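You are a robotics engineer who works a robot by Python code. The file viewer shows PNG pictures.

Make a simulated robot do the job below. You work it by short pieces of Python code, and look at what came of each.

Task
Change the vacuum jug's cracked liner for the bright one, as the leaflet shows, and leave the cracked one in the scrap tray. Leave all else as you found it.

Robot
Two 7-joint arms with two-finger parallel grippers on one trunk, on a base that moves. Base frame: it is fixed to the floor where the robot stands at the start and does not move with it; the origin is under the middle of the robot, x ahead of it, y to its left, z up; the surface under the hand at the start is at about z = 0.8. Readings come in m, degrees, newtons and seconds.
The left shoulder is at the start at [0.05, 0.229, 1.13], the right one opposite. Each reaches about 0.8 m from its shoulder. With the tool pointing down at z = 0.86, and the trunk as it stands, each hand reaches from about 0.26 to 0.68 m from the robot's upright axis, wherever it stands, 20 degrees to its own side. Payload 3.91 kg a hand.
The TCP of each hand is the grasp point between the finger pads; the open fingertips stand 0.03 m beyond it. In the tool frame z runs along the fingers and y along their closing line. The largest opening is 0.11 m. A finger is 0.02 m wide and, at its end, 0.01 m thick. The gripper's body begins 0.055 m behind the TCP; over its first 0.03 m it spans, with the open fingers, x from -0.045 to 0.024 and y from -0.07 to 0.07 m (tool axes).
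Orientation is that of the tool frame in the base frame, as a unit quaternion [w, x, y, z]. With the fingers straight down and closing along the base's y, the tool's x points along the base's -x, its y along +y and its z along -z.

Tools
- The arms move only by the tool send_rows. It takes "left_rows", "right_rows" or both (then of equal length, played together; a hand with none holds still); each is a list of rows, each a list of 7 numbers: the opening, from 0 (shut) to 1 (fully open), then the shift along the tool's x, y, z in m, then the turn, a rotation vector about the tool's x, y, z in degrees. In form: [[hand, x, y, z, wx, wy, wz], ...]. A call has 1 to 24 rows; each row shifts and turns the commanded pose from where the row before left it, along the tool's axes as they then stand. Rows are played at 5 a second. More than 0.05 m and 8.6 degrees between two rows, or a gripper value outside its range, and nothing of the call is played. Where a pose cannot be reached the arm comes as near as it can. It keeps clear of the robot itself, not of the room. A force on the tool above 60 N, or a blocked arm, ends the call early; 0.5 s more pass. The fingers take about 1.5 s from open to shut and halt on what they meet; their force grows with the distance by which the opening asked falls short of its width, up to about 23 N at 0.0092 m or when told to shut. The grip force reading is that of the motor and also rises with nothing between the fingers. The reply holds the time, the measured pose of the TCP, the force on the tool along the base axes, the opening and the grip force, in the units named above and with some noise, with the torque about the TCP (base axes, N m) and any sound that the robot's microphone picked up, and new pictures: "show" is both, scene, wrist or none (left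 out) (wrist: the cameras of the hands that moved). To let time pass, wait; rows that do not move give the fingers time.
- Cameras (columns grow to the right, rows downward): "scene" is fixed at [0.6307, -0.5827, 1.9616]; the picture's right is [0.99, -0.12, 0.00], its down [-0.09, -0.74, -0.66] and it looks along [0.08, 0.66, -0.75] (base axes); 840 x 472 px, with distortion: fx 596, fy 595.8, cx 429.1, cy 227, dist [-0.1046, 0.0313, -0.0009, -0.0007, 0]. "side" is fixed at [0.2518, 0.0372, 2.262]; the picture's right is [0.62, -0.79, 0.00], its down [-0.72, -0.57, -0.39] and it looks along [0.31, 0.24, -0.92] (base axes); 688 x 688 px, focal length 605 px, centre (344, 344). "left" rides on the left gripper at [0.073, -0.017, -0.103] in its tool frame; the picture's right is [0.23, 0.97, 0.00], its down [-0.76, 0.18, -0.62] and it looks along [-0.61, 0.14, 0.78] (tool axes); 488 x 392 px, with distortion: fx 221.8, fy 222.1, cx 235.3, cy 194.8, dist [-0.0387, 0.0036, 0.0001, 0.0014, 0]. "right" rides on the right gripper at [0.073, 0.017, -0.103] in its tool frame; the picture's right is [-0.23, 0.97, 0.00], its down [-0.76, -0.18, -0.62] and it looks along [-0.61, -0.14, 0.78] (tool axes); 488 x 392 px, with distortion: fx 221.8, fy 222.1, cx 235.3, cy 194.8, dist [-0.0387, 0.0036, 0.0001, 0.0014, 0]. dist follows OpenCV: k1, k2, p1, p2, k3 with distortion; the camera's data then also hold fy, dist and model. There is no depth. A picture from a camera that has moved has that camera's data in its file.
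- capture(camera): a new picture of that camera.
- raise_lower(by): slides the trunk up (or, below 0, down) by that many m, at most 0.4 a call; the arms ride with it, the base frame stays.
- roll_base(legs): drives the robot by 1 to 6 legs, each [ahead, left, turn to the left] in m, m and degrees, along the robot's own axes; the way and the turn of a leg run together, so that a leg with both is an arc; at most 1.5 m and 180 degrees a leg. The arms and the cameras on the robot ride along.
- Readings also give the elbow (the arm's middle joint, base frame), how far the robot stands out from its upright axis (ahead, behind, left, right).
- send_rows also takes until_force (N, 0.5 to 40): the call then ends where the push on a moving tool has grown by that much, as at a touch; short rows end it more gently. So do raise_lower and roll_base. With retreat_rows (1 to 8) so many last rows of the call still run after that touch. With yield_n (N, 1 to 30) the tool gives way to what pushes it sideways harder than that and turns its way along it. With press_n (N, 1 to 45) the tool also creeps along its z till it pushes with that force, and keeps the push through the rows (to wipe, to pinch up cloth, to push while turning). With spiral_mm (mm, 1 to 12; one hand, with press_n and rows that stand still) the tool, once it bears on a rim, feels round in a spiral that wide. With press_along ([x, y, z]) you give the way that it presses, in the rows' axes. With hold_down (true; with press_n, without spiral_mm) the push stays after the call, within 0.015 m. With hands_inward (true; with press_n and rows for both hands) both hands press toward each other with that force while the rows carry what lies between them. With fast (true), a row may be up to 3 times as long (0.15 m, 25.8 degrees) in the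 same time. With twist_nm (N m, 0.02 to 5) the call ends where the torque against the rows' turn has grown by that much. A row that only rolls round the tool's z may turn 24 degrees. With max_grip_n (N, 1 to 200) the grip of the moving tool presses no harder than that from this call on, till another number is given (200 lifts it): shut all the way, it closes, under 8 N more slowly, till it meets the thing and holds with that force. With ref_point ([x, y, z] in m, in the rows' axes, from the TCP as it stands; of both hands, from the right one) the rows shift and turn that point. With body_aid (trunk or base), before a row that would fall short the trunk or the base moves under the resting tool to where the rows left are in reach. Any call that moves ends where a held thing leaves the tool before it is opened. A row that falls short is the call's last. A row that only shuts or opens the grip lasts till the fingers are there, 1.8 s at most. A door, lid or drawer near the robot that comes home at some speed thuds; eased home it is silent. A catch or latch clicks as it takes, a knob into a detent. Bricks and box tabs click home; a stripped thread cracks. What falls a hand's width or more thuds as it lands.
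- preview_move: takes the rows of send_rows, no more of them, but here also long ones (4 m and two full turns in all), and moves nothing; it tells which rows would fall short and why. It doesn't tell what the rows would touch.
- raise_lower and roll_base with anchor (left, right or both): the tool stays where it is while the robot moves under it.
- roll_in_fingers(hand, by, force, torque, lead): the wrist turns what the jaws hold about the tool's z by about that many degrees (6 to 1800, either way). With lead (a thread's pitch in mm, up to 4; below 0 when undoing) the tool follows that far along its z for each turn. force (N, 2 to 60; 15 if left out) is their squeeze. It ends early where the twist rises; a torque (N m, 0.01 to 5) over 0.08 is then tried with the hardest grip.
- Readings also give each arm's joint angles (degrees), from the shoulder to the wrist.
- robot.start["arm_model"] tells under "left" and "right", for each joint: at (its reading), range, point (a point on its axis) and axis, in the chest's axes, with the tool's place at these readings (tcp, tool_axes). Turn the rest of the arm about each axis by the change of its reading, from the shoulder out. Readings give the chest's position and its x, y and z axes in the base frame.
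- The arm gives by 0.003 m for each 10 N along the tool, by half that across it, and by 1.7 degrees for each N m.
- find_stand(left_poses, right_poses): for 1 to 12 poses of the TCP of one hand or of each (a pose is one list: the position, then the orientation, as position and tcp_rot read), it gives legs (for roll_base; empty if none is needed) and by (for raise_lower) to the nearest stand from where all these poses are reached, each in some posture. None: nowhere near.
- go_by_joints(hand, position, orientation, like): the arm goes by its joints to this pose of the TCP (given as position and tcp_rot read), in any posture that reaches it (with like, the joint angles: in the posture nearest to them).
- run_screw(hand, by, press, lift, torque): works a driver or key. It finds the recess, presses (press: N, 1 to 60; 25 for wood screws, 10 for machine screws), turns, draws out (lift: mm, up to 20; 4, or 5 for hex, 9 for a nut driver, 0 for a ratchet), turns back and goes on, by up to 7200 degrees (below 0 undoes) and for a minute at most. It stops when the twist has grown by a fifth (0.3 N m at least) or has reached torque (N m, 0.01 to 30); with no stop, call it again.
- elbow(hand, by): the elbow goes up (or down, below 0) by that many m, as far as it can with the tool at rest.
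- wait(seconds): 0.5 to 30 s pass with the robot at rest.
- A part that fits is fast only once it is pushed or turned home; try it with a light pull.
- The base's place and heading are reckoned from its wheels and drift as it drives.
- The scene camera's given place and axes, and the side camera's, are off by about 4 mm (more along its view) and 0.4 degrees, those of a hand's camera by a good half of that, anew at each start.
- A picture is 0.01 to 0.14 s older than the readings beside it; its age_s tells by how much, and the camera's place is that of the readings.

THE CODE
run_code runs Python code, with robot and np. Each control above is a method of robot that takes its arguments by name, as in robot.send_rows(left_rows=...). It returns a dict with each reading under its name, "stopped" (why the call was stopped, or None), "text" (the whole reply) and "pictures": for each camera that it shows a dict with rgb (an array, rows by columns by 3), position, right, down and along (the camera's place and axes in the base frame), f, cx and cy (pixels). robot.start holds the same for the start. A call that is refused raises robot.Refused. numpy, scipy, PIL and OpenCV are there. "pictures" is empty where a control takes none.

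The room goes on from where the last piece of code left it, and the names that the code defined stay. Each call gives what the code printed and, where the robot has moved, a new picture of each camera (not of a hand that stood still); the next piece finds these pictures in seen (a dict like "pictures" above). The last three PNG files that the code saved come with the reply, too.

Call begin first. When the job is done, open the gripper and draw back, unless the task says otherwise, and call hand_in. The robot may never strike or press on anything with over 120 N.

Request:
begin()

```text
The code runs in /workdir/runs/start0.
time: 0.0
left_position: [0.2538, 0.3638, 1.0898]
left_tcp_rot: [0.0, -0.001, 1.0, -0.001]
left_ft_force: [-0.3, 0.3, 0.5]
left_wrist_torque: [0.01, -0.02, 0.03]
left_opening: 0.1101
left_finger_force: 0.0
left_joint angles: [36.1, 112.0, -10.9, 131.8, 121.4, -97.1, 34.6]
left_elbow: [-0.0017, 0.518, 1.2331]
right_position: [0.3995, -0.3172, 1.1032]
right_tcp_rot: [0.0, -0.001, 1.0, 0.0]
right_ft_force: [-0.5, 0.1, -0.1]
right_wrist_torque: [0.0, 0.01, 0.0]
right_opening: 0.1099
right_finger_force: 0.1
right_joint angles: [99.4, 64.2, -70.6, 106.8, -77.0, 115.2, -133.7]
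right_elbow: [0.1987, -0.4977, 1.1603]
trunk travel left (down, up): [-0.35, 0.153]
robot x, y, heading: [0.0005, 0.0015, -0.0]
stands out: [0.447, 0.295, 0.591, 0.567]
chest position: [0.0002, 0.001, 1.1305]
chest axes: [[1.0, 0.0, 0.0], [0.0, 1.0, 0.0], [0.0, 0.0, 1.0]]
at 0 s; pictures: scene, right, left, side
```

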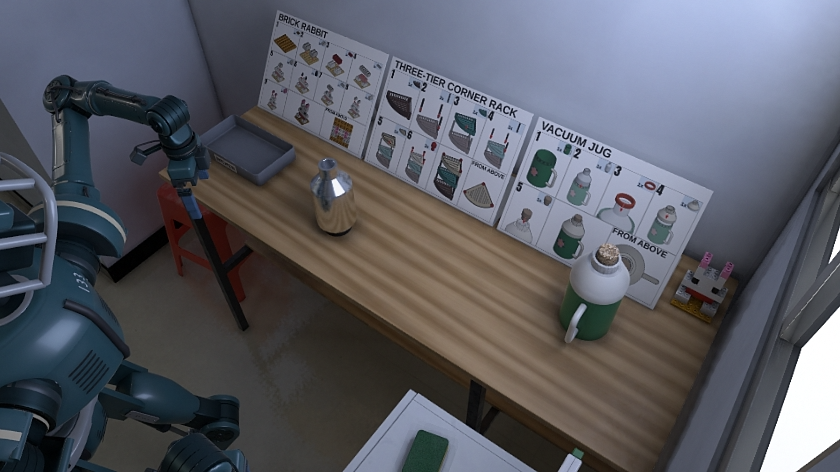

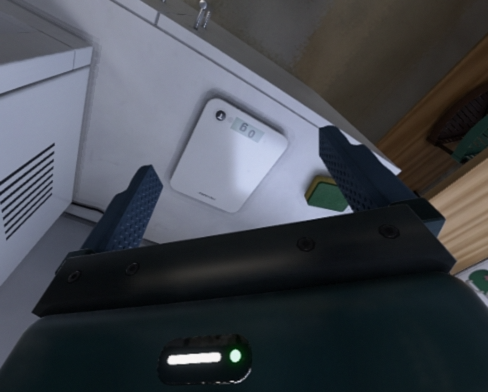

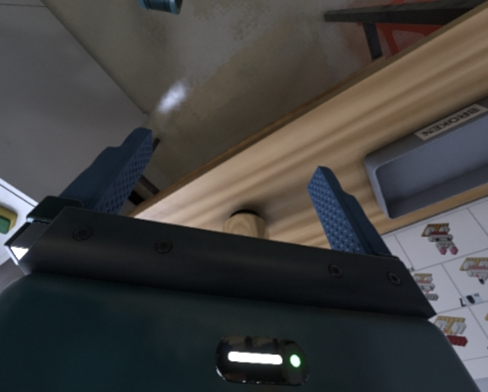

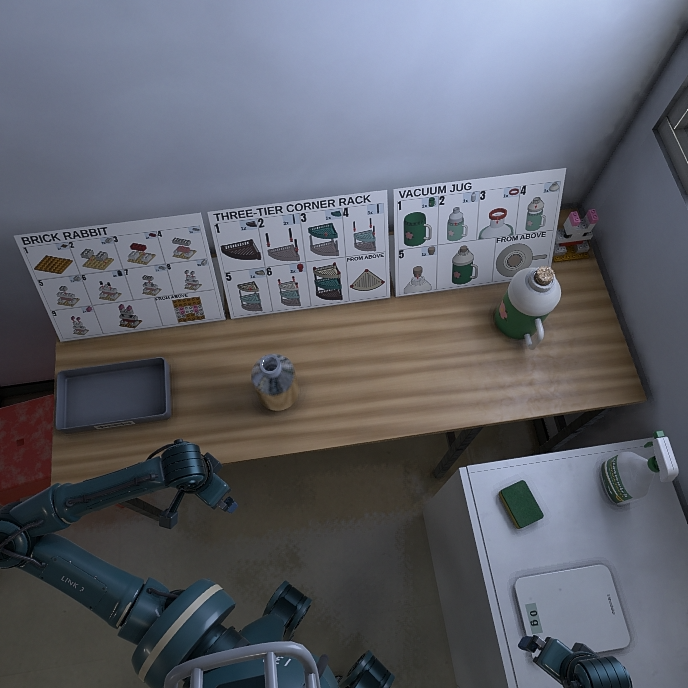

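```python
from PIL import Image
import cv2, json
s=robot.start
print(s.keys())
print(s['arm_model'])
for k,p in s['pictures'].items():
    print(k,{a:(b if a!='rgb' else b.shape) for a,b in p.items()})
def crop(p,box,sc,name):
    im=Image.fromarray(p['rgb'] if isinstance(p,dict) else p).crop(box)
    im=im.resize((int(im.width*sc),int(im.height*sc)),Image.LANCZOS); im.save(name)
crop(s['pictures']['scene'],(490,105,730,355),4,'a.png')
crop(s['pictures']['side'],(385,160,605,360),5,'b.png')
```

```text
dict_keys(['stopped', 'text', 'time', 'left_position', 'left_tcp_rot', 'left_ft_force', 'left_wrist_torque', 'left_opening', 'left_finger_force', 'left_joint angles', 'left_elbow', 'right_position', 'right_tcp_rot', 'right_ft_force', 'right_wrist_torque', 'right_opening', 'right_finger_force', 'right_joint angles', 'right_elbow', 'trunk travel left (down, up)', 'robot x, y, heading', 'stands out', 'chest position', 'chest axes', 'pictures', 'arm_model'])
{'left': {'at': [36.12, 112.04, -10.91, 131.77, 121.38, -97.14, 34.65], 'range': [[-66.0, 170.0], [-23.0, 147.0], [-147.0, 147.0], [2.0, 144.0], [-164.0, 164.0], [-115.0, 115.0], [-172.0, 172.0]], 'point': [[0.05, 0.1646, 0.0], [0.05, 0.229, 0.0], [0.0294, 0.3152, 0.0282], [-0.0006, 0.5178, 0.1027], [0.0863, 0.4784, 0.125], [0.2528, 0.3632, 0.1503], [0.2528, 0.3632, 0.0953]], 'axis': [[0.0, -1.0, 0.0], [0.8078, 0.0, 0.5895], [0.2212, -0.9269, -0.3031], [0.3837, 0.3685, -0.8468], [-0.8161, 0.5645, -0.1242], [-0.5688, -0.8225, -0.0008], [-0.0003, -0.0007, 1.0]], 'slides': [False, False, False, False, False, False, False], 'tcp': [0.2529, 0.3633, -0.0397], 'tool_axes': [[-1.0, 0.0003, -0.0003], [0.0003, 1.0, 0.0007], [0.0003, 0.0007, -1.0]]}, 'right': {'at': [99.44, 64.17, -70.65, 106.85, -76.99, 115.16, -133.66], 'range': [[-66.0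, 170.0], [-23.0, 147.0], [-147.0, 147.0], [2.0, 144.0], [-164.0, 164.0], [-115.0, 115.0], [-172.0, 172.0]], 'point': [[0.05, -0.1646, 0.0], [0.05, -0.229, 0.0], [0.09, -0.3127, 0.0066], [0.1989, -0.4998, 0.0315], [0.2717, -0.4518, 0.0764], [0.3992, -0.3184, 0.1632], [0.3992, -0.3183, 0.1082]], 'axis': [[0.0, -1.0, 0.0], [0.164, 0.0, -0.9865], [0.4298, -0.9001, 0.0715], [-0.449, -0.1444, 0.8818], [0.6252, 0.6543, 0.4255], [-0.7231, 0.6907, 0.0003], [0.0, 0.0004, -1.0]], 'slides': [False, False, False, False, False, False, False], 'tcp': [0.3992, -0.3183, -0.0268], 'tool_axes': [[-1.0, 0.0005, 0.0], [0.0005, 1.0, 0.0004], [0.0, 0.0004, -1.0]]}}
scene {'position': array([ 0.6307, -0.5827,  1.9616]), 'right': array([ 0.993 , -0.1181,  0.    ]), 'down': array([-0.0883, -0.7428, -0.6636]), 'along': array([ 0.0784,  0.659 , -0.748 ]), 'f': 596.0, 'cx': 429.1, 'cy': 227.0, 'fy': 595.8, 'dist': array([-0.1046,  0.0313, -0.0009, -0.0007,  0.    ]), 'model': 'radial', 'age_s': 0.03, 'rgb': (472, 840, 3)}
right {'position': array([ 0.3275, -0.301 ,  1.2085]), 'right': array([0.2274, 0.9738, 0.0011]), 'down': array([ 0.7611, -0.1784,  0.6236]), 'along': array([ 0.6075, -0.1409, -0.7818]), 'f': 221.8, 'cx': 235.3, 'cy': 194.8, 'fy': 222.1, 'dist': array([-0.0387,  0.0036,  0.0001,  0.0014,  0.    ]), 'model': 'radial', 'age_s': 0.021, 'rgb': (392, 488, 3)}
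left {'position': array([0.1786, 0.3467, 1.1925]), 'right': array([-2.262e-01,  9.741e-01,  5.000e-04]), 'down': array([0.7609, 0.1765, 0.6243]), 'along': array([ 0.6081,  0.1416, -0.7811]), 'f': 221.8, 'cx': 235.3, 'cy': 194.8, 'fy': 222.1, 'dist': array([-0.0387,  0.0036,  0.0001,  0.0014,  0.    ]), 'model': 'radial', 'age_s': 0.024, 'rgb': (392, 488, 3)}
side {'position': array([0.2518, 0.0372, 2.262 ]), 'right': array([ 0.6194, -0.785 ,  0.    ]), 'down': array([-0.7213, -0.5691, -0.3949]), 'along': array([ 0.31  ,  0.2446, -0.9187]), 'f': 605.1, 'cx': 344.0, 'cy': 344.0, 'age_s': 0.028, 'rgb': (688, 688, 3)}
at 0 s; pictures: a.png, b.png
```

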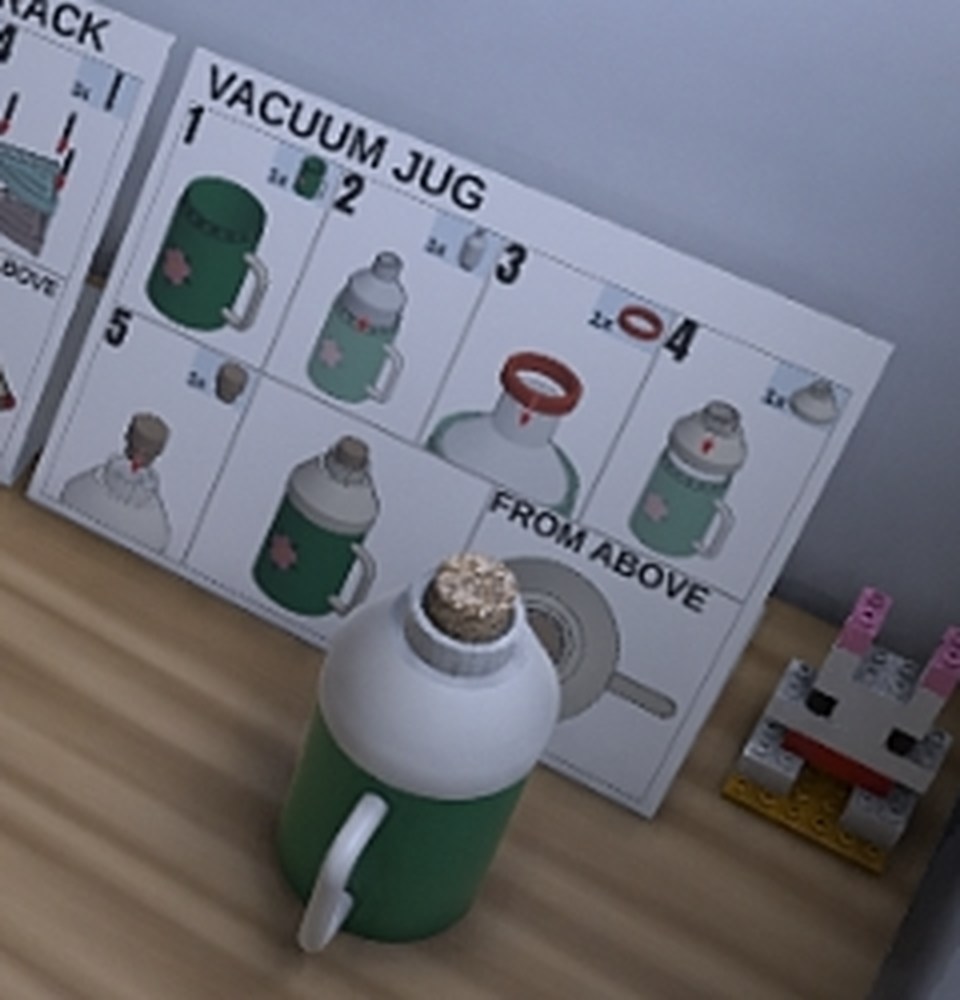

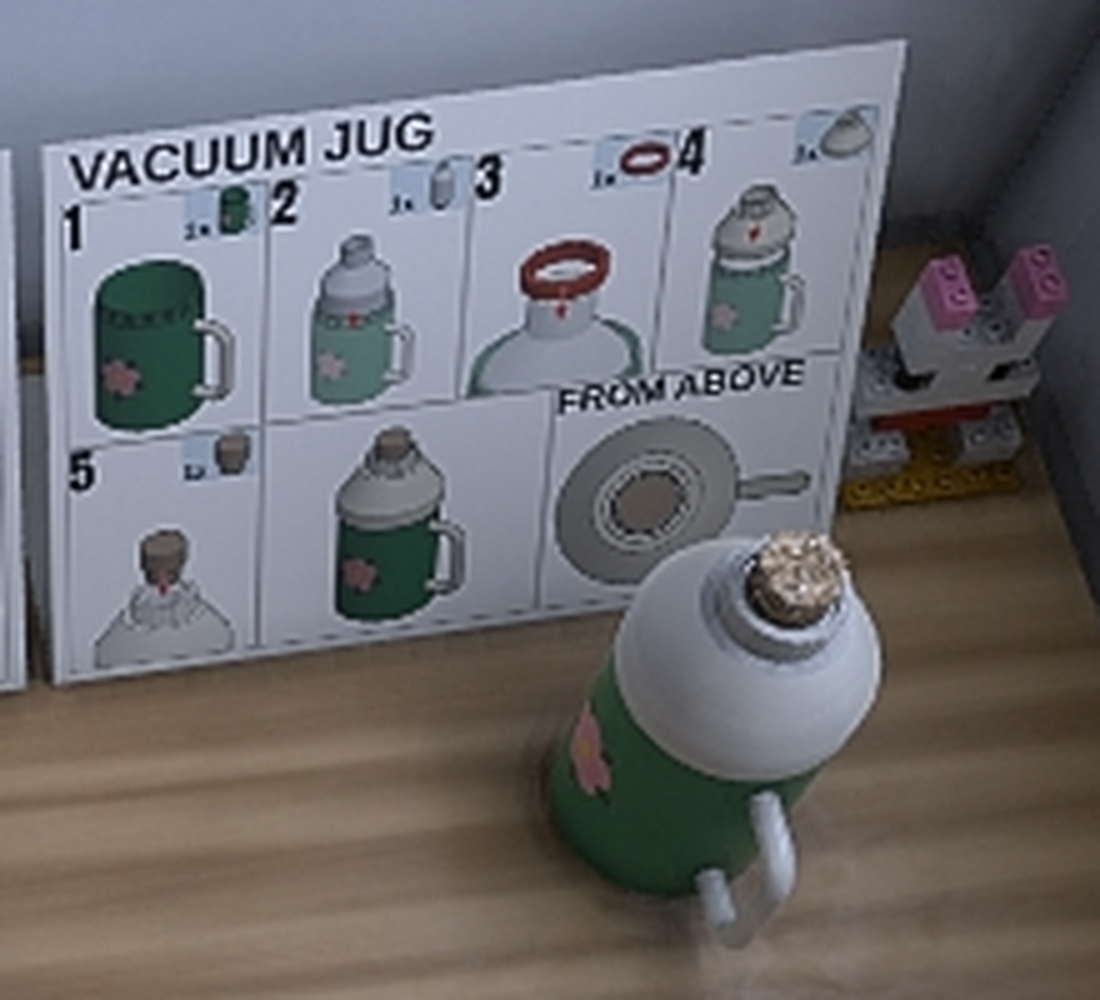

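```python
from scipy.spatial.transform import Rotation as Rot
from scipy.optimize import least_squares
np.set_printoptions(precision=4,suppress=True,linewidth=150)
def KD(p):
    K=np.array([[p['f'],0,p['cx']],[0,p.get('fy',p['f']),p['cy']],[0,0,1.]])
    D=np.array(p.get('dist',np.zeros(5)),float)
    return K,D
def camR(p): return np.array([p['right'],p['down'],p['along']],float)
def ray(p,u,v):
    K,D=KD(p)
    x=cv2.undistortPointsIter(np.array([[[u,v]]],float),K,D,None,None,(3,50,1e-9))[0,0]
    d=camR(p).T@np.array([x[0],x[1],1.]); return np.array(p['position'],float),d/np.linalg.norm(d)
def onz(p,u,v,z):
    o,d=ray(p,u,v); return o+d*(z-o[2])/d[2]
def proj(p,X):
    K,D=KD(p); X=np.atleast_2d(np.array(X,float))
    c=(X-np.array(p['position']))@camR(p).T
    return cv2.projectPoints(c,np.zeros(3),np.zeros(3),K,D)[0][:,0,:]
def tri(obs):
    A=np.zeros((3,3));b=np.zeros(3);rs=[]
    for p,u,v in obs:
        o,d=ray(p,u,v);M=np.eye(3)-np.outer(d,d);A+=M;b+=M@o;rs.append((o,M))
    X=np.linalg.solve(A,b)
    return X,[round(float(np.linalg.norm(M@(X-o))),4) for o,M in rs]
S0=s['pictures']['scene'];D0=s['pictures']['side']
print('cork top',tri([(S0,490+474/4,105+583/4),(D0,385+801/5,160+566/5)]))
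print('leaflet TL',tri([(S0,490+197/4,105+47/4),(D0,385+45/5,160+146/5)]))
print('leaflet TR',tri([(S0,490+893/4,105+345/4),(D0,385+906/5,160+41/5)]))
print('leaflet BL',tri([(S0,490+27/4,105+495/4),(D0,385+55/5,160+685/5)]))
print('liner top',tri([(S0,327,164),(D0,271,366)]))
print('cab corner',tri([(S0,411,390),(D0,460,468)]))
crop(S0,(150,100,390,260),4,'a.png')
crop(D0,(40,330,320,490),4,'b.png')
```

```text
cork top (array([1.0701, 0.105 , 1.0665]), [0.0037, 0.0037])
leaflet TL (array([1.0248, 0.4994, 1.0943]), [0.0053, 0.0053])
leaflet TR (array([1.3331, 0.2133, 1.0936]), [0.0032, 0.0032])
leaflet BL (array([0.9237, 0.3926, 0.8285]), [0.0046, 0.0046])
liner top (array([0.5215, 0.4524, 1.0394]), [0.0045, 0.0045])
cab corner (array([0.6648, 0.0018, 0.7774]), [0.0045, 0.0045])
at 0 s; pictures: a.png, b.png
```

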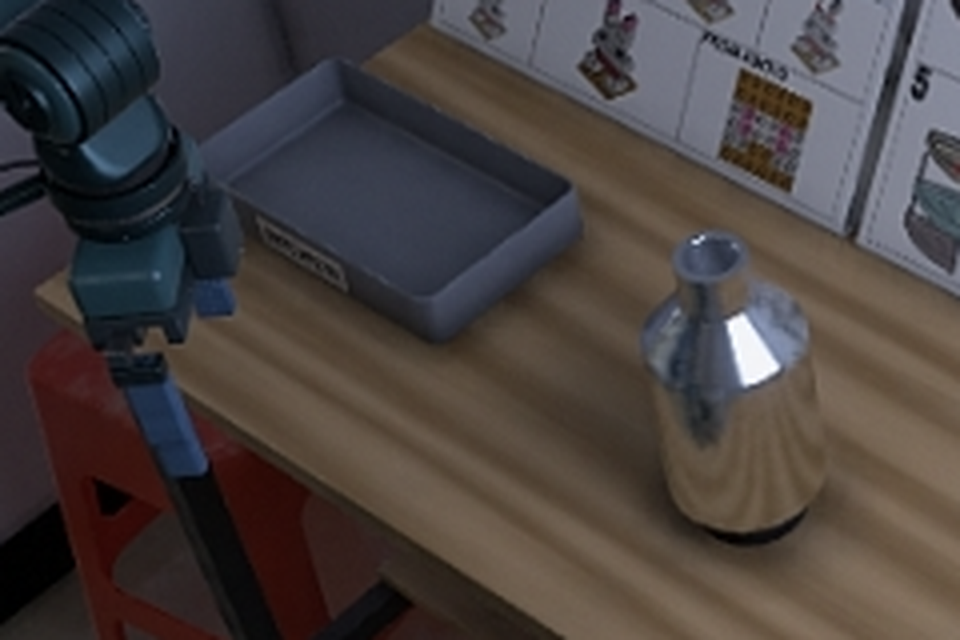

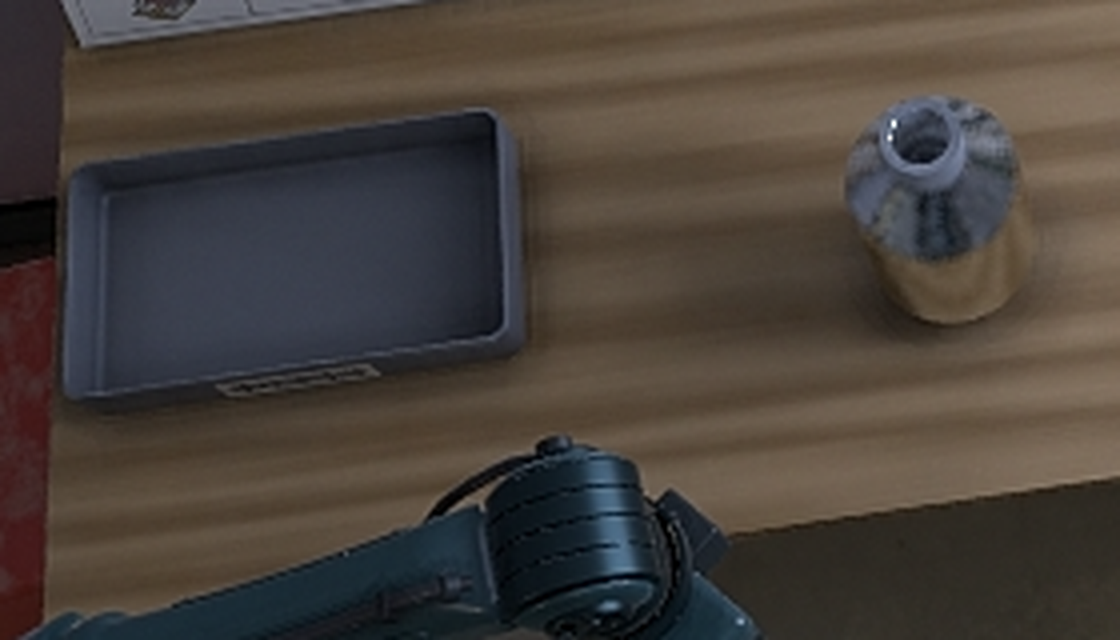

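```python
print('table corner NR?',tri([(S0,159.5,173),(D0,50,500)]))
print('tray corners')
print(tri([(S0,150+430/4,100+303/4),(D0,40+503/4,330+335/4)]))
print(tri([(S0,150+573/4,100+183/4),(D0,40+492/4,330+110/4)]))
print(tri([(S0,150+335/4,100+58/4),(D0,40+75/4,330+168/4)]))
def ortho(p,z,x0,x1,y0,y1,sc):
    W=int((y1-y0)*sc);H=int((x1-x0)*sc)
    ys=y1-np.arange(W)/sc; xs=x1-np.arange(H)/sc
    Y,X=np.meshgrid(ys,xs)
    P=np.stack([X.ravel(),Y.ravel(),np.full(X.size,z)],1)
    uv=proj(p,P).astype(np.float32).reshape(H,W,2)
    im=cv2.remap(p['rgb'],uv[...,0],uv[...,1],cv2.INTER_CUBIC)
    im=np.ascontiguousarray(im)
    for x in np.arange(np.ceil(x0*10)/10,x1,0.1):
        r=int((x1-x)*sc);cv2.line(im,(0,r),(W,r),(255,255,0),1) if abs(round(x*10))%2==0 else None;cv2.putText(im,'%.1f'%x,(2,r-2),0,0.4,(255,255,0))
    for y in np.arange(np.ceil(y0*10)/10,y1,0.1):
        c=int((y1-y)*sc);cv2.line(im,(c,0),(c,H),(255,255,0),1) if abs(round(y*10))%2==0 else None;cv2.putText(im,'%.1f'%y,(c+2,12),0,0.4,(255,255,0))
    return im
a=ortho(S0,0.8,-0.2,1.5,-0.6,1.1,600);b=ortho(D0,0.8,-0.2,1.5,-0.6,1.1,600)
Image.fromarray(a).save('a.png');Image.fromarray(b).save('b.png')
Image.fromarray((a//2+b//2)).save('c.png')
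```

```text
table corner NR? (array([0.0057, 0.719 , 0.8161]), [0.0053, 0.0053])
tray corners
(array([0.3117, 0.6315, 0.8585]), [0.0053, 0.0053])
(array([0.4082, 0.7341, 0.8686]), [0.0075, 0.0075])
(array([0.2217, 0.9111, 0.8625]), [0.0083, 0.0083])
at 0 s; pictures: a.png, b.png, c.png
```

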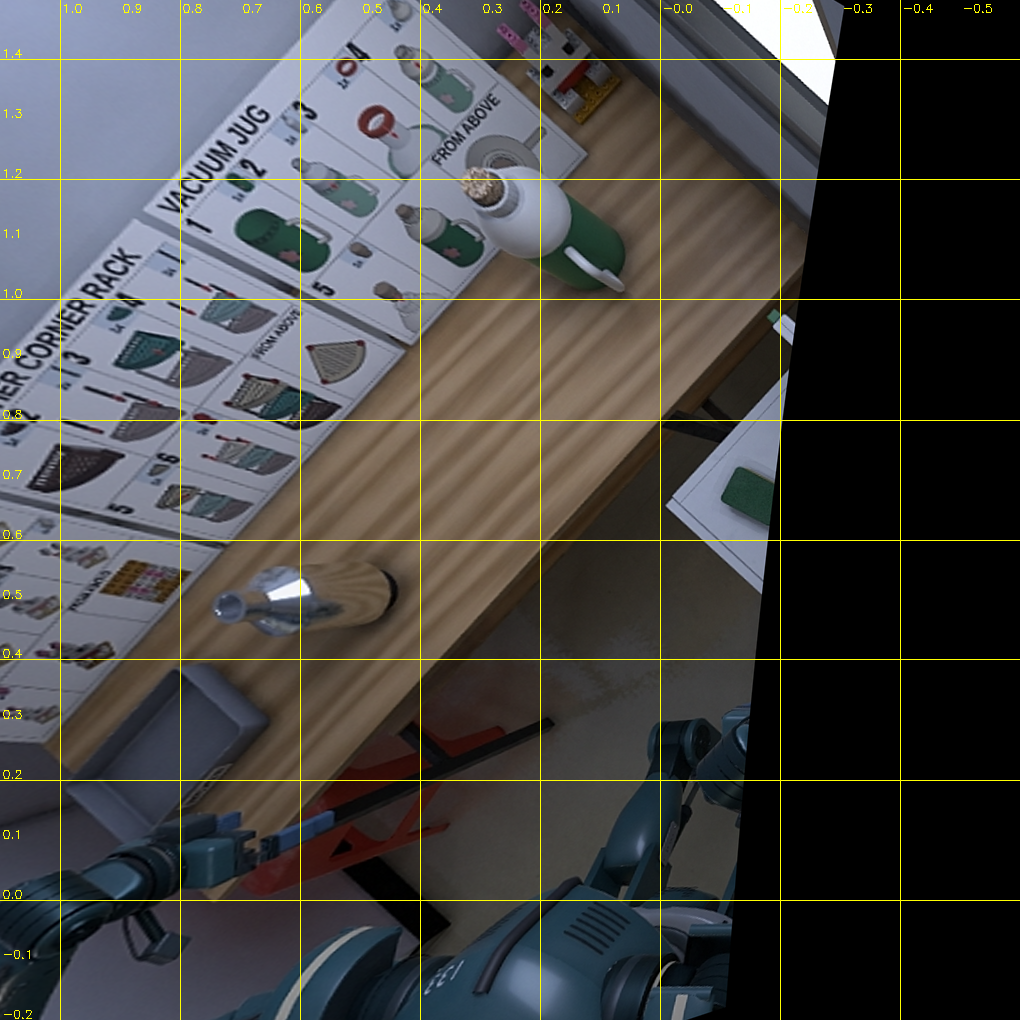

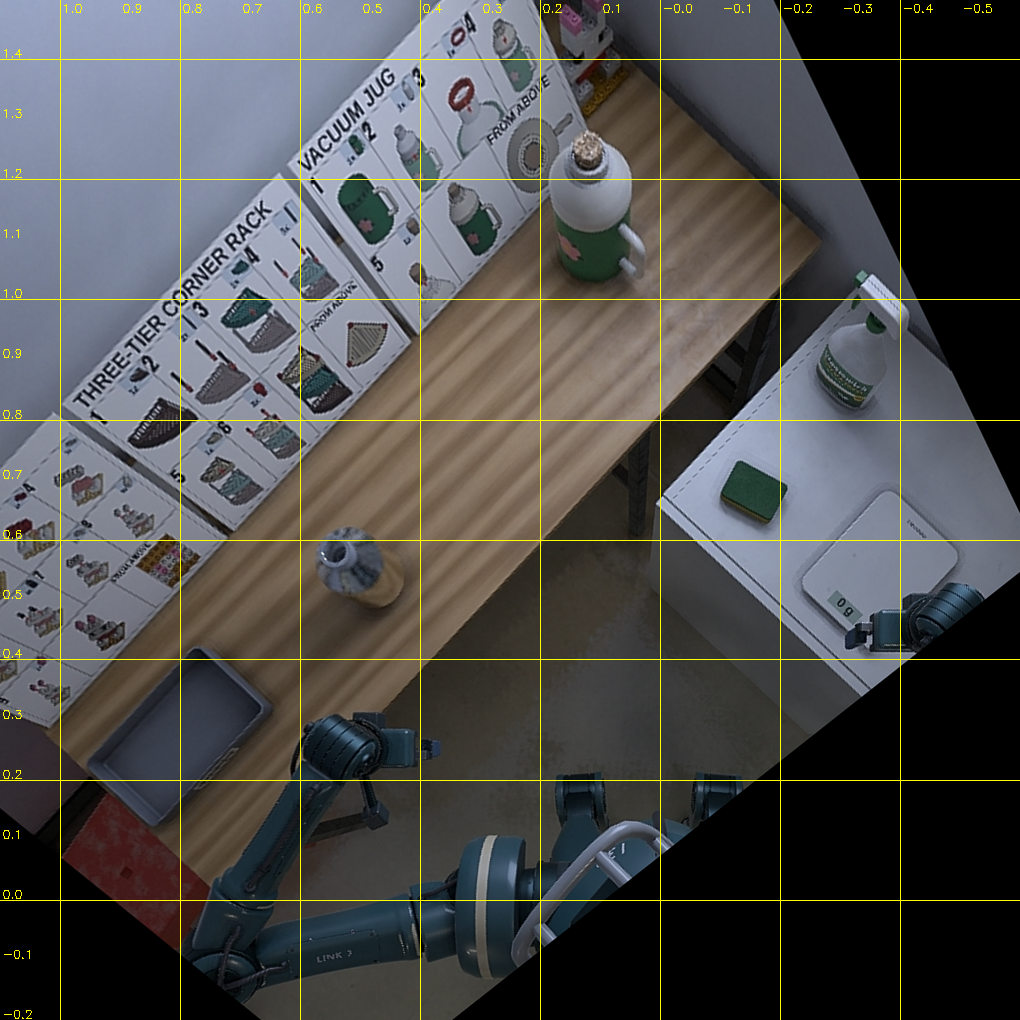

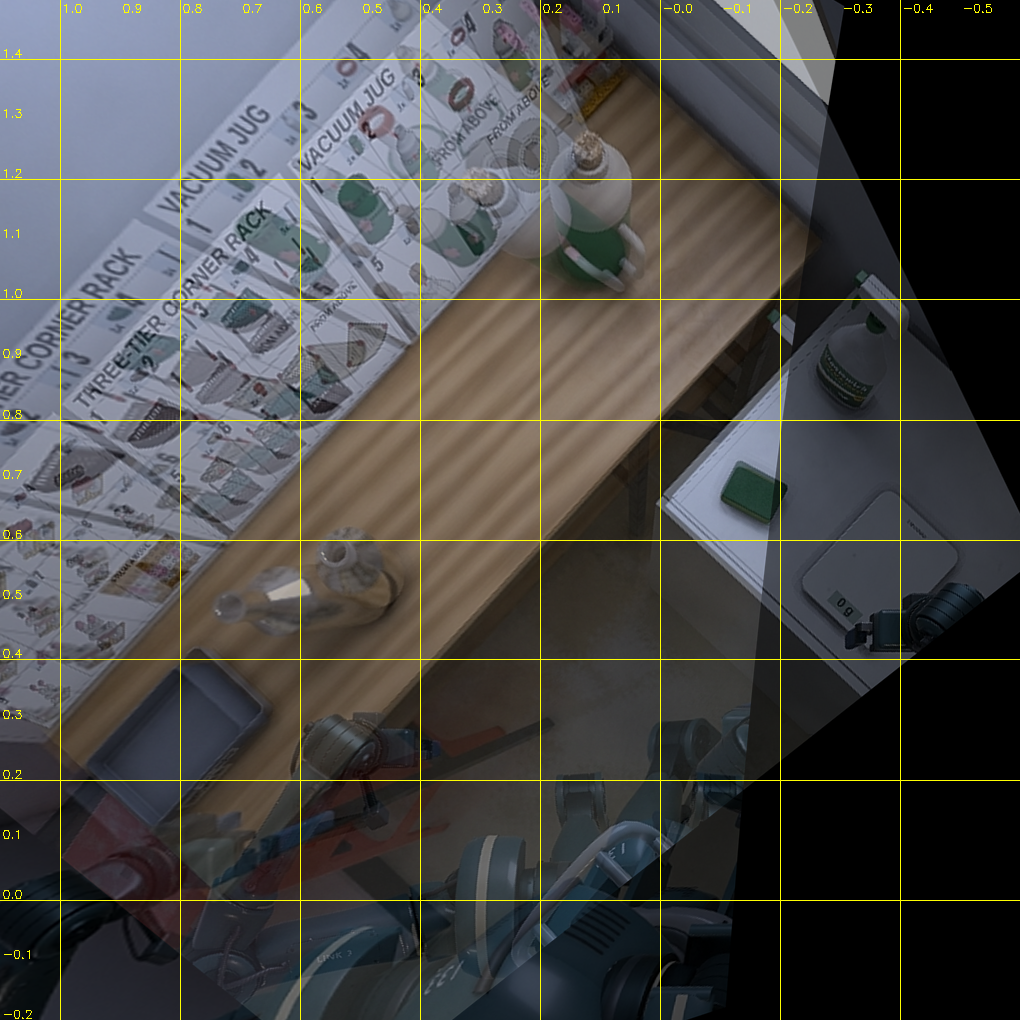

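```python
a=ortho(S0,0.1,-0.4,1.2,-0.6,1.0,500);b=ortho(D0,0.1,-0.4,1.2,-0.6,1.0,500)
Image.fromarray(np.hstack([np.clip(a*1.6,0,255).astype(np.uint8),np.clip(b*1.6,0,255).astype(np.uint8)])).save('a.png')
def q2R(q): return Rot.from_quat([q[1],q[2],q[3],q[0]]).as_matrix()
def R2q(R):
    q=Rot.from_matrix(R).as_quat(); return [float(q[3]),float(q[0]),float(q[1]),float(q[2])]
def Rz(a): return Rot.from_euler('z',a,degrees=True).as_matrix()
RD=np.diag([-1.,1,-1])
print(robot.find_stand(right_poses=[[1.07,0.105,1.06]+R2q(Rz(20)@RD)])['text'])
crop(S0,(540,230,660,350),8,'b.png')
crop(D0,(475,250,585,360),8,'c.png')
```

```text
legs: [[0.375, 0.15, 0.0], [0.0, 0.0, 60.0]]
by: 0.0
at 0 s; pictures: scene, side, a.png, b.png, c.png
```

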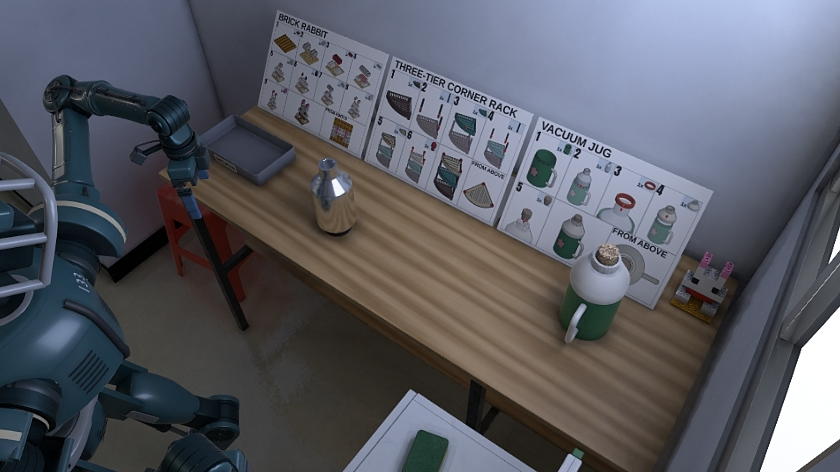

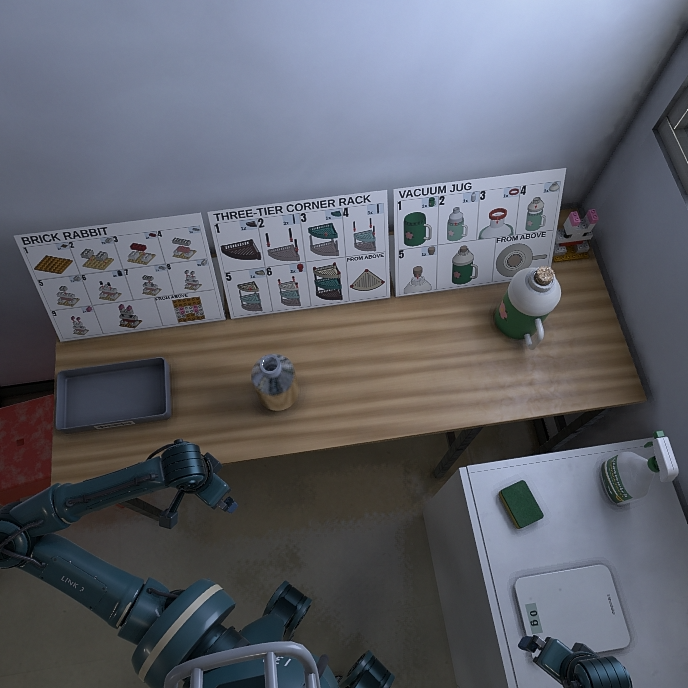

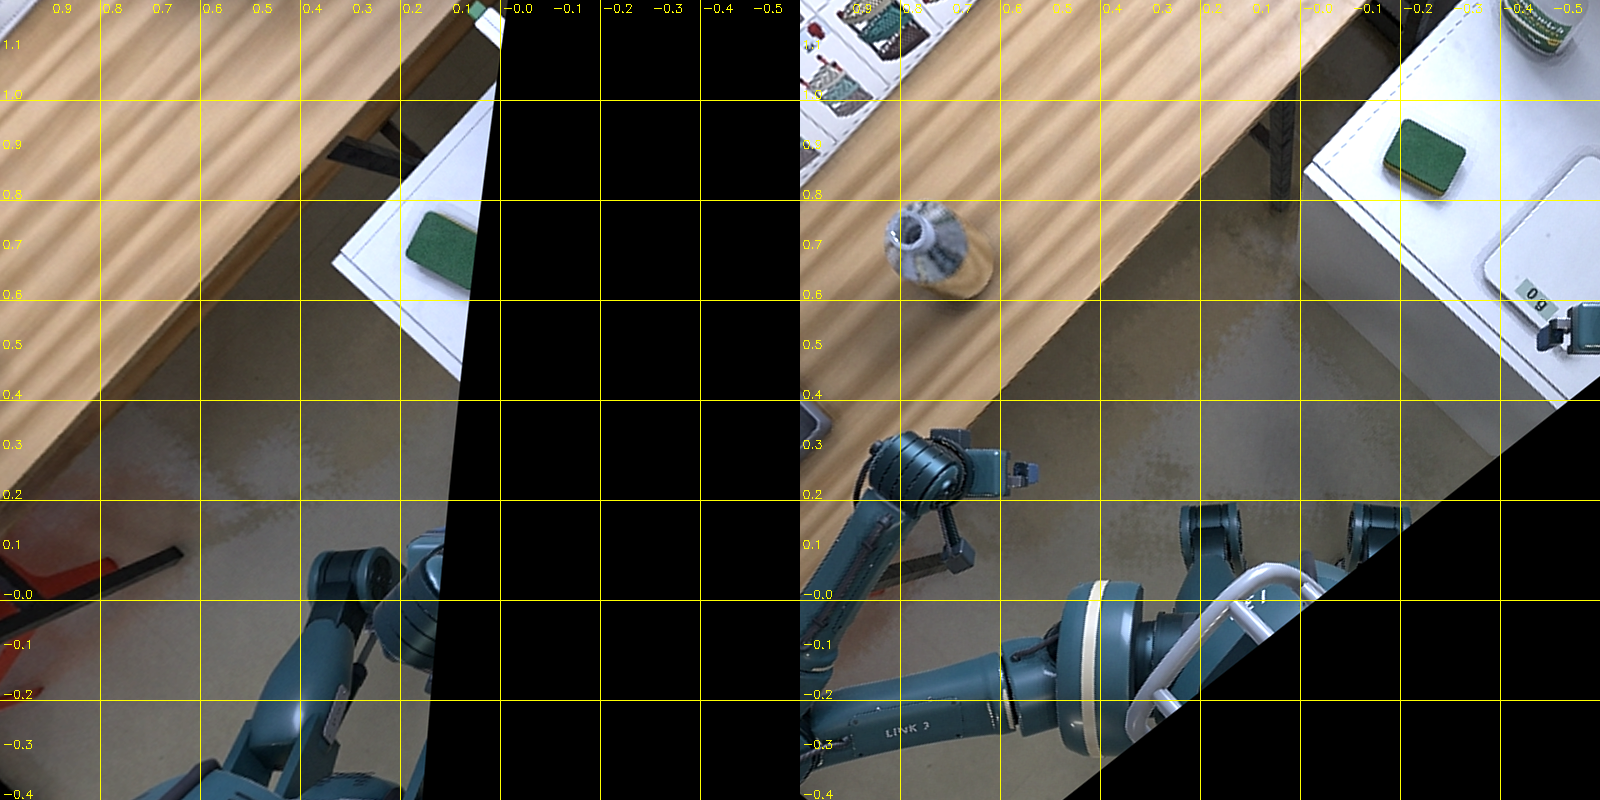

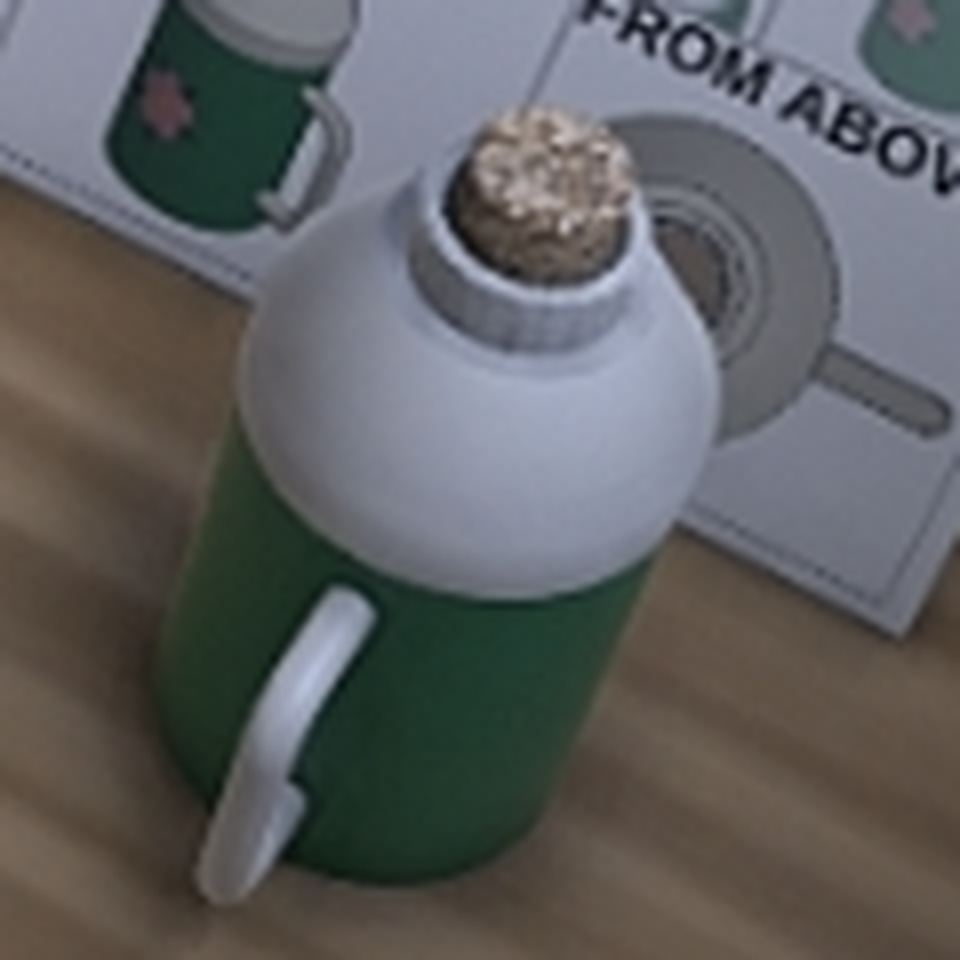

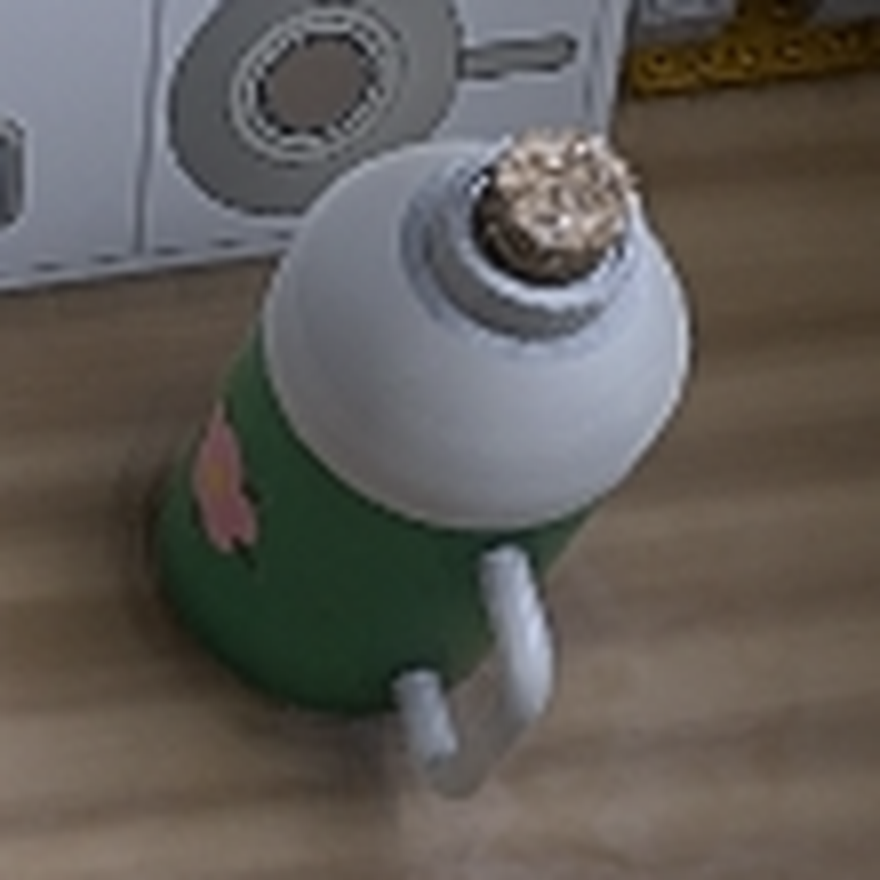

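```python
print('handle low corner',tri([(S0,540+225/8,230+875/8),(D0,475+455/8,250+772/8)]))
print('handle top root',tri([(S0,540+350/8,230+605/8),(D0,475+503/8,250+562/8)]))
print('handle low root',tri([(S0,540+290/8,230+797/8),(D0,475+415/8,250+688/8)]))
print('wall',onz(S0,115,280,0),onz(S0,168,243,0))
r=robot.raise_lower(by=0.14);print(r['text'])
r=robot.roll_base(legs=[[0.13,0,0],[0,0,47.4],[0.15,-0.08,0]]);print(r['text'])
```

```text
handle low corner (array([1.0055, 0.0337, 0.8646]), [0.0041, 0.0041])
handle top root (array([1.0287, 0.0589, 0.9497]), [0.0026, 0.0026])
handle low root (array([1.0308, 0.0596, 0.8544]), [0.0017, 0.0017])
wall [-0.5041  1.0052  0.    ] [-0.3098  1.1868  0.    ]
time: 2.0
left_position: [0.2532, 0.364, 1.2309]
left_tcp_rot: [0.0, -0.001, 1.0, -0.001]
left_ft_force: [0.5, -0.7, -0.3]
left_wrist_torque: [0.04, 0.02, 0.0]
left_opening: 0.1101
left_finger_force: 0.2
left_joint angles: [35.9, 112.3, -10.7, 131.7, 121.6, -97.1, 34.5]
left_elbow: [-0.0005, 0.5188, 1.3709]
right_position: [0.4004, -0.3182, 1.2426]
right_tcp_rot: [0.0, -0.001, 1.0, 0.0]
right_ft_force: [-0.1, 0.1, -1.1]
right_wrist_torque: [0.02, -0.02, -0.01]
right_opening: 0.1099
right_finger_force: 0.1
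right_joint angles: [100.1, 64.2, -71.4, 106.8, -76.8, 114.9, -133.7]
right_elbow: [0.1984, -0.4991, 1.3002]
trunk travel left (down, up): [-0.49, 0.013]
robot x, y, heading: [0.0005, 0.0015, -0.0]
stands out: [0.447, 0.295, 0.59, 0.567]
chest position: [-0.0006, -0.0007, 1.2695]
chest axes: [[1.0, 0.0, 0.0002], [0.0, 1.0, 0.0], [-0.0002, 0.0, 1.0]]
time: 6.9
left_position: [0.2082, 0.4863, 1.2311]
left_tcp_rot: [0.0, -0.388, 0.922, 0.0]
left_ft_force: [0.3, -0.3, 0.6]
left_wrist_torque: [-0.02, -0.01, 0.03]
left_opening: 0.1101
left_finger_force: 0.1
left_joint angles: [35.9, 112.3, -10.4, 131.6, 121.7, -97.2, 34.5]
left_elbow: [-0.0795, 0.4121, 1.3735]
right_position: [0.7978, 0.1156, 1.2425]
right_tcp_rot: [-0.001, -0.389, 0.921, -0.001]
right_ft_force: [-0.4, 0.4, -0.9]
right_wrist_torque: [0.03, 0.01, -0.01]
right_opening: 0.1099
right_finger_force: 0.0
right_joint angles: [100.3, 64.1, -71.3, 106.7, -76.7, 115.1, -133.7]
right_elbow: [0.7883, -0.1558, 1.303]
trunk travel left (down, up): [-0.488, 0.015]
robot x, y, heading: [0.2921, 0.0526, 45.9]
stands out: [0.447, 0.295, 0.59, 0.567]
chest position: [0.291, 0.0521, 1.2674]
chest axes: [[0.698, 0.7161, 0.0004], [-0.7161, 0.698, -0.0002], [-0.0004, -0.0001, 1.0]]
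at 7 s; pictures: scene, right, left, side
```

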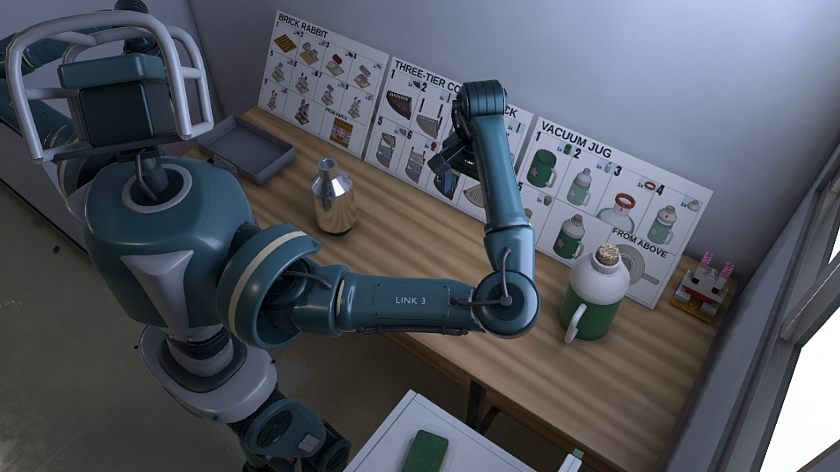

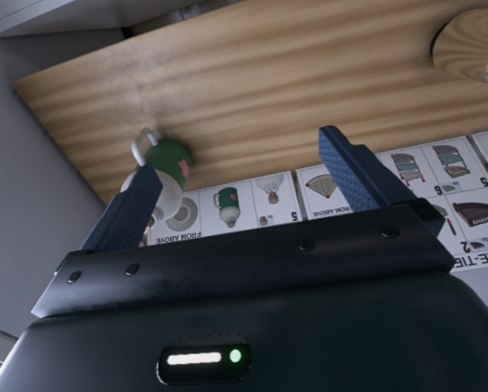

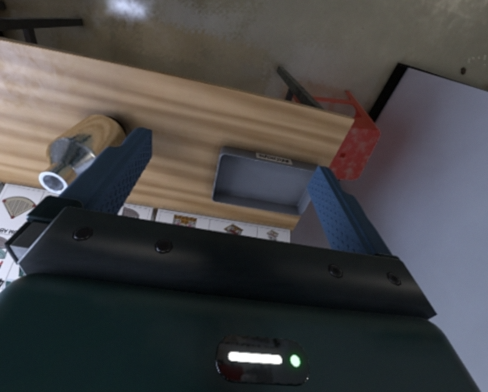

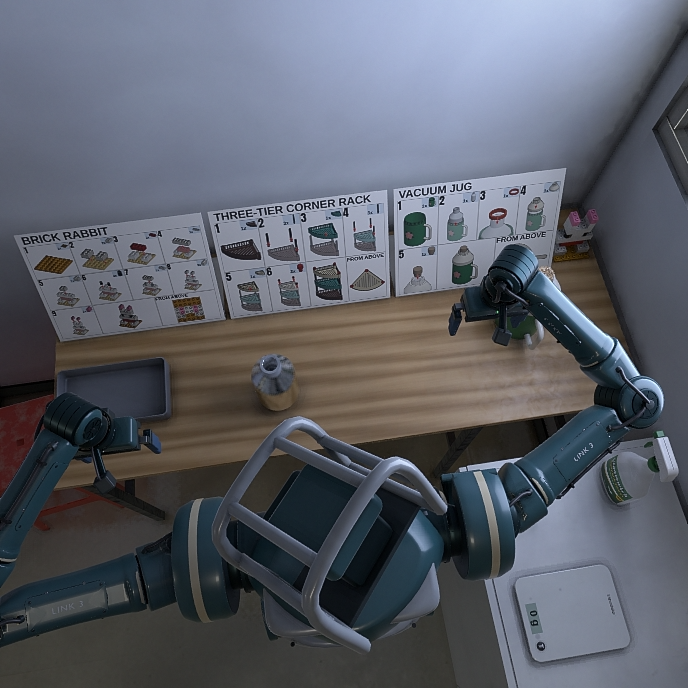

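```python
TH=47.4
N=Rz(TH)@np.array([1.,0,0]);U=Rz(TH)@np.array([0,-1.,0]);Z=np.array([0,0,1.])
def T(u,n,z): return U*u+N*n+Z*z
def toT(p): p=np.array(p);return np.array([p@U,p@N,p[2]])
G={'left':1.0,'right':1.0}
last=r
def upd(r):
    global last
    last=r;return r
def pose(h,r=None):
    r=r or last
    return np.array(r[h+'_position'],float),q2R(r[h+'_tcp_rot'])
def brief(r=None,hs=('left','right')):
    r=r or last
    for h in hs:
        p,R=pose(h,r)
        print(h,'p',p,'T',toT(p),'z',R[:,2].round(3),'yawx %.1f'%np.degrees(np.arctan2(-R[1,0],-R[0,0])),'F',r[h+'_ft_force'],'M',r[h+'_wrist_torque'],'op',r[h+'_opening'],'gf',r[h+'_finger_force'],'J',r[h+'_joint angles'])
    if r['stopped']: print('STOPPED',r['stopped'])
    std=('time','left_','right_','trunk travel','robot x','stands out','chest ')
    for l in r['text'].split('\n'):
        if not l.startswith(std): print('  >',l)
def mkrows(p0,R0,p1,R1,g,step=0.03,rot=7,smooth=True,nmin=1):
    d=np.array(p1)-p0; w=Rot.from_matrix(R0.T@R1).as_rotvec()
    n=max(nmin,int(np.ceil(max(np.linalg.norm(d)/step,np.degrees(np.linalg.norm(w))/rot))))
    wt=np.ones(n)
    if smooth and n>=2: wt=np.r_[0.3,0.7,np.ones(n-2),0.7,0.3]
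    wt=wt/wt.sum();rows=[];t=0
    for a in wt:
        Rc=R0@Rot.from_rotvec(w*t).as_matrix()
        rows.append([g]+list(map(float,Rc.T@d*a))+list(map(float,np.degrees(w)*a)));t+=a
    return rows
def send(h,rows,**kw):
    for i in range(0,len(rows),24):
        r=upd(robot.send_rows(**{h+'_rows':rows[i:i+24]},**kw))
        if r['stopped']: print('STOP',r['stopped']);break
    G[h]=rows[-1][0]
    return r
def move(h,p=None,R=None,g=None,step=0.03,rot=7,smooth=True,**kw):
    p0,R0=pose(h)
    rows=mkrows(p0,R0,p0 if p is None else p,R0 if R is None else R,G[h] if g is None else g,step,rot,smooth)
    return send(h,rows,**kw)
def rel(h,d,step=0.02,**kw):
    p0,R0=pose(h);return move(h,p0+np.array(d),None,step=step,**kw)
def grip(h,g,n=1,**kw): return send(h,[[g,0,0,0,0,0,0]]*n,**kw)
def prev(h,*poses):
    p0,R0=pose(h);rows=[]
    for p,R in poses:
        rows.append([G[h]]+list(map(float,R0.T@(np.array(p)-p0)))+list(map(float,np.degrees(Rot.from_matrix(R0.T@R).as_rotvec()))));p0,R0=np.array(p),R
    print(robot.preview_move(**{h+'_rows':rows})['text'])
def Ry(a): return Rot.from_euler('y',a,degrees=True).as_matrix()
def down(yaw,tilt=0): # yaw in base frame; tilt: fingers lean forward (along yaw)
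    return Rz(yaw)@Ry(-tilt)@RD
def cap(c):
    return robot.capture(camera=c)['pictures'][c]
def save(p,name,sc=2,rot=False):
    im=Image.fromarray(p['rgb']);im=im.resize((int(im.width*sc),int(im.height*sc)),Image.LANCZOS)
    if rot: im=im.rotate(180)
    im.save(name)
brief()
print(toT([1.07,0.105,1.06]),toT([1.0248,0.4994,1.0943]),toT([1.3331,0.2133,1.0936]),toT([0.292,0.0526,0]),toT([.6648,.0018,0]))
prev('right',(T(0.55,0.84,1.12),down(TH-10,35)))
```

```text
left p [0.2082 0.4863 1.2311] T [-0.1759  0.4989  1.2311] z [ 0.  0. -1.] yawx 45.6 F [0.3, -0.3, 0.6] M [-0.02, -0.01, 0.03] op 0.1101 gf 0.1 J [35.9, 112.3, -10.4, 131.6, 121.7, -97.2, 34.5]
right p [0.7978 0.1156 1.2425] T [0.509  0.6251 1.2425] z [-0.001 -0.003 -1.   ] yawx 45.8 F [-0.4, 0.4, -0.9] M [0.03, 0.01, -0.01] op 0.1099 gf 0.0 J [100.3, 64.1, -71.3, 106.7, -76.7, 115.1, -133.7]
[0.7166 0.8015 1.06  ] [0.4163 1.0613 1.0943] [0.8369 1.0594 1.0936] [0.1793 0.2364 0.    ] [0.4881 0.4513 0.    ]
every row is in reach
at 7 s; pictures: scene, side
```

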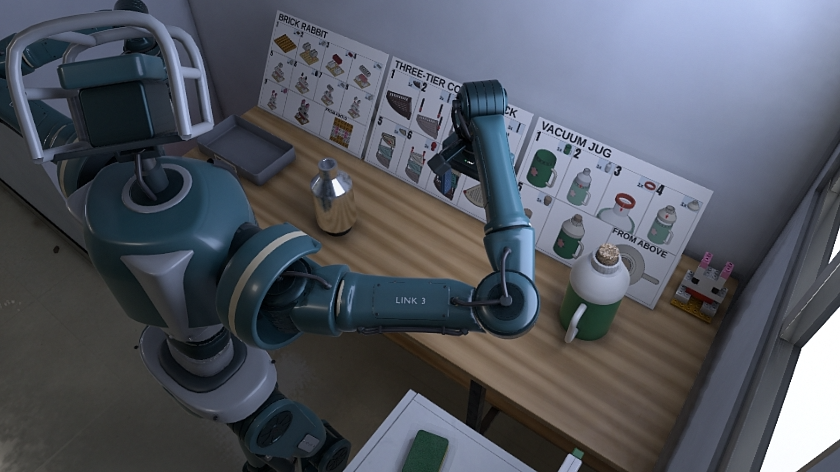

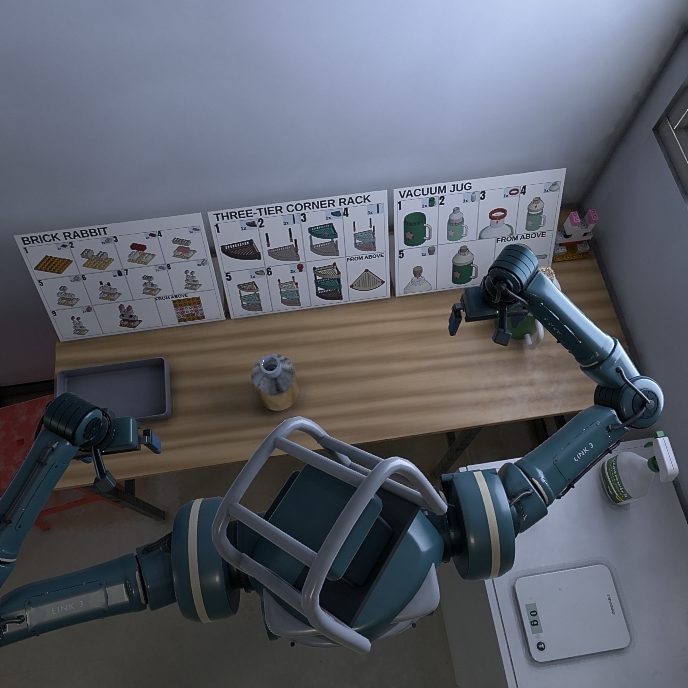

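```python
move('right',T(0.52,0.80,1.15),down(TH,40))
move('right',T(0.52,0.89,1.04),down(TH,40));brief(hs=['right'])
p=cap('right');save(p,'a.png',3,True);L1=p
```

```text
right p [0.9826 0.3035 1.0393] T [0.5179 0.8885 1.0393] z [ 0.435  0.473 -0.766] yawx 47.1 F [0.4, -0.6, 0.4] M [0.02, 0.0, 0.0] op 0.1099 gf 0.1 J [76.1, 47.7, -82.8, 75.8, -120.2, 49.7, -144.5]
  > right joints allow a turn about the tool's z of: [350.0, -30.0]
at 11 s; pictures: scene, right, side, a.png
```

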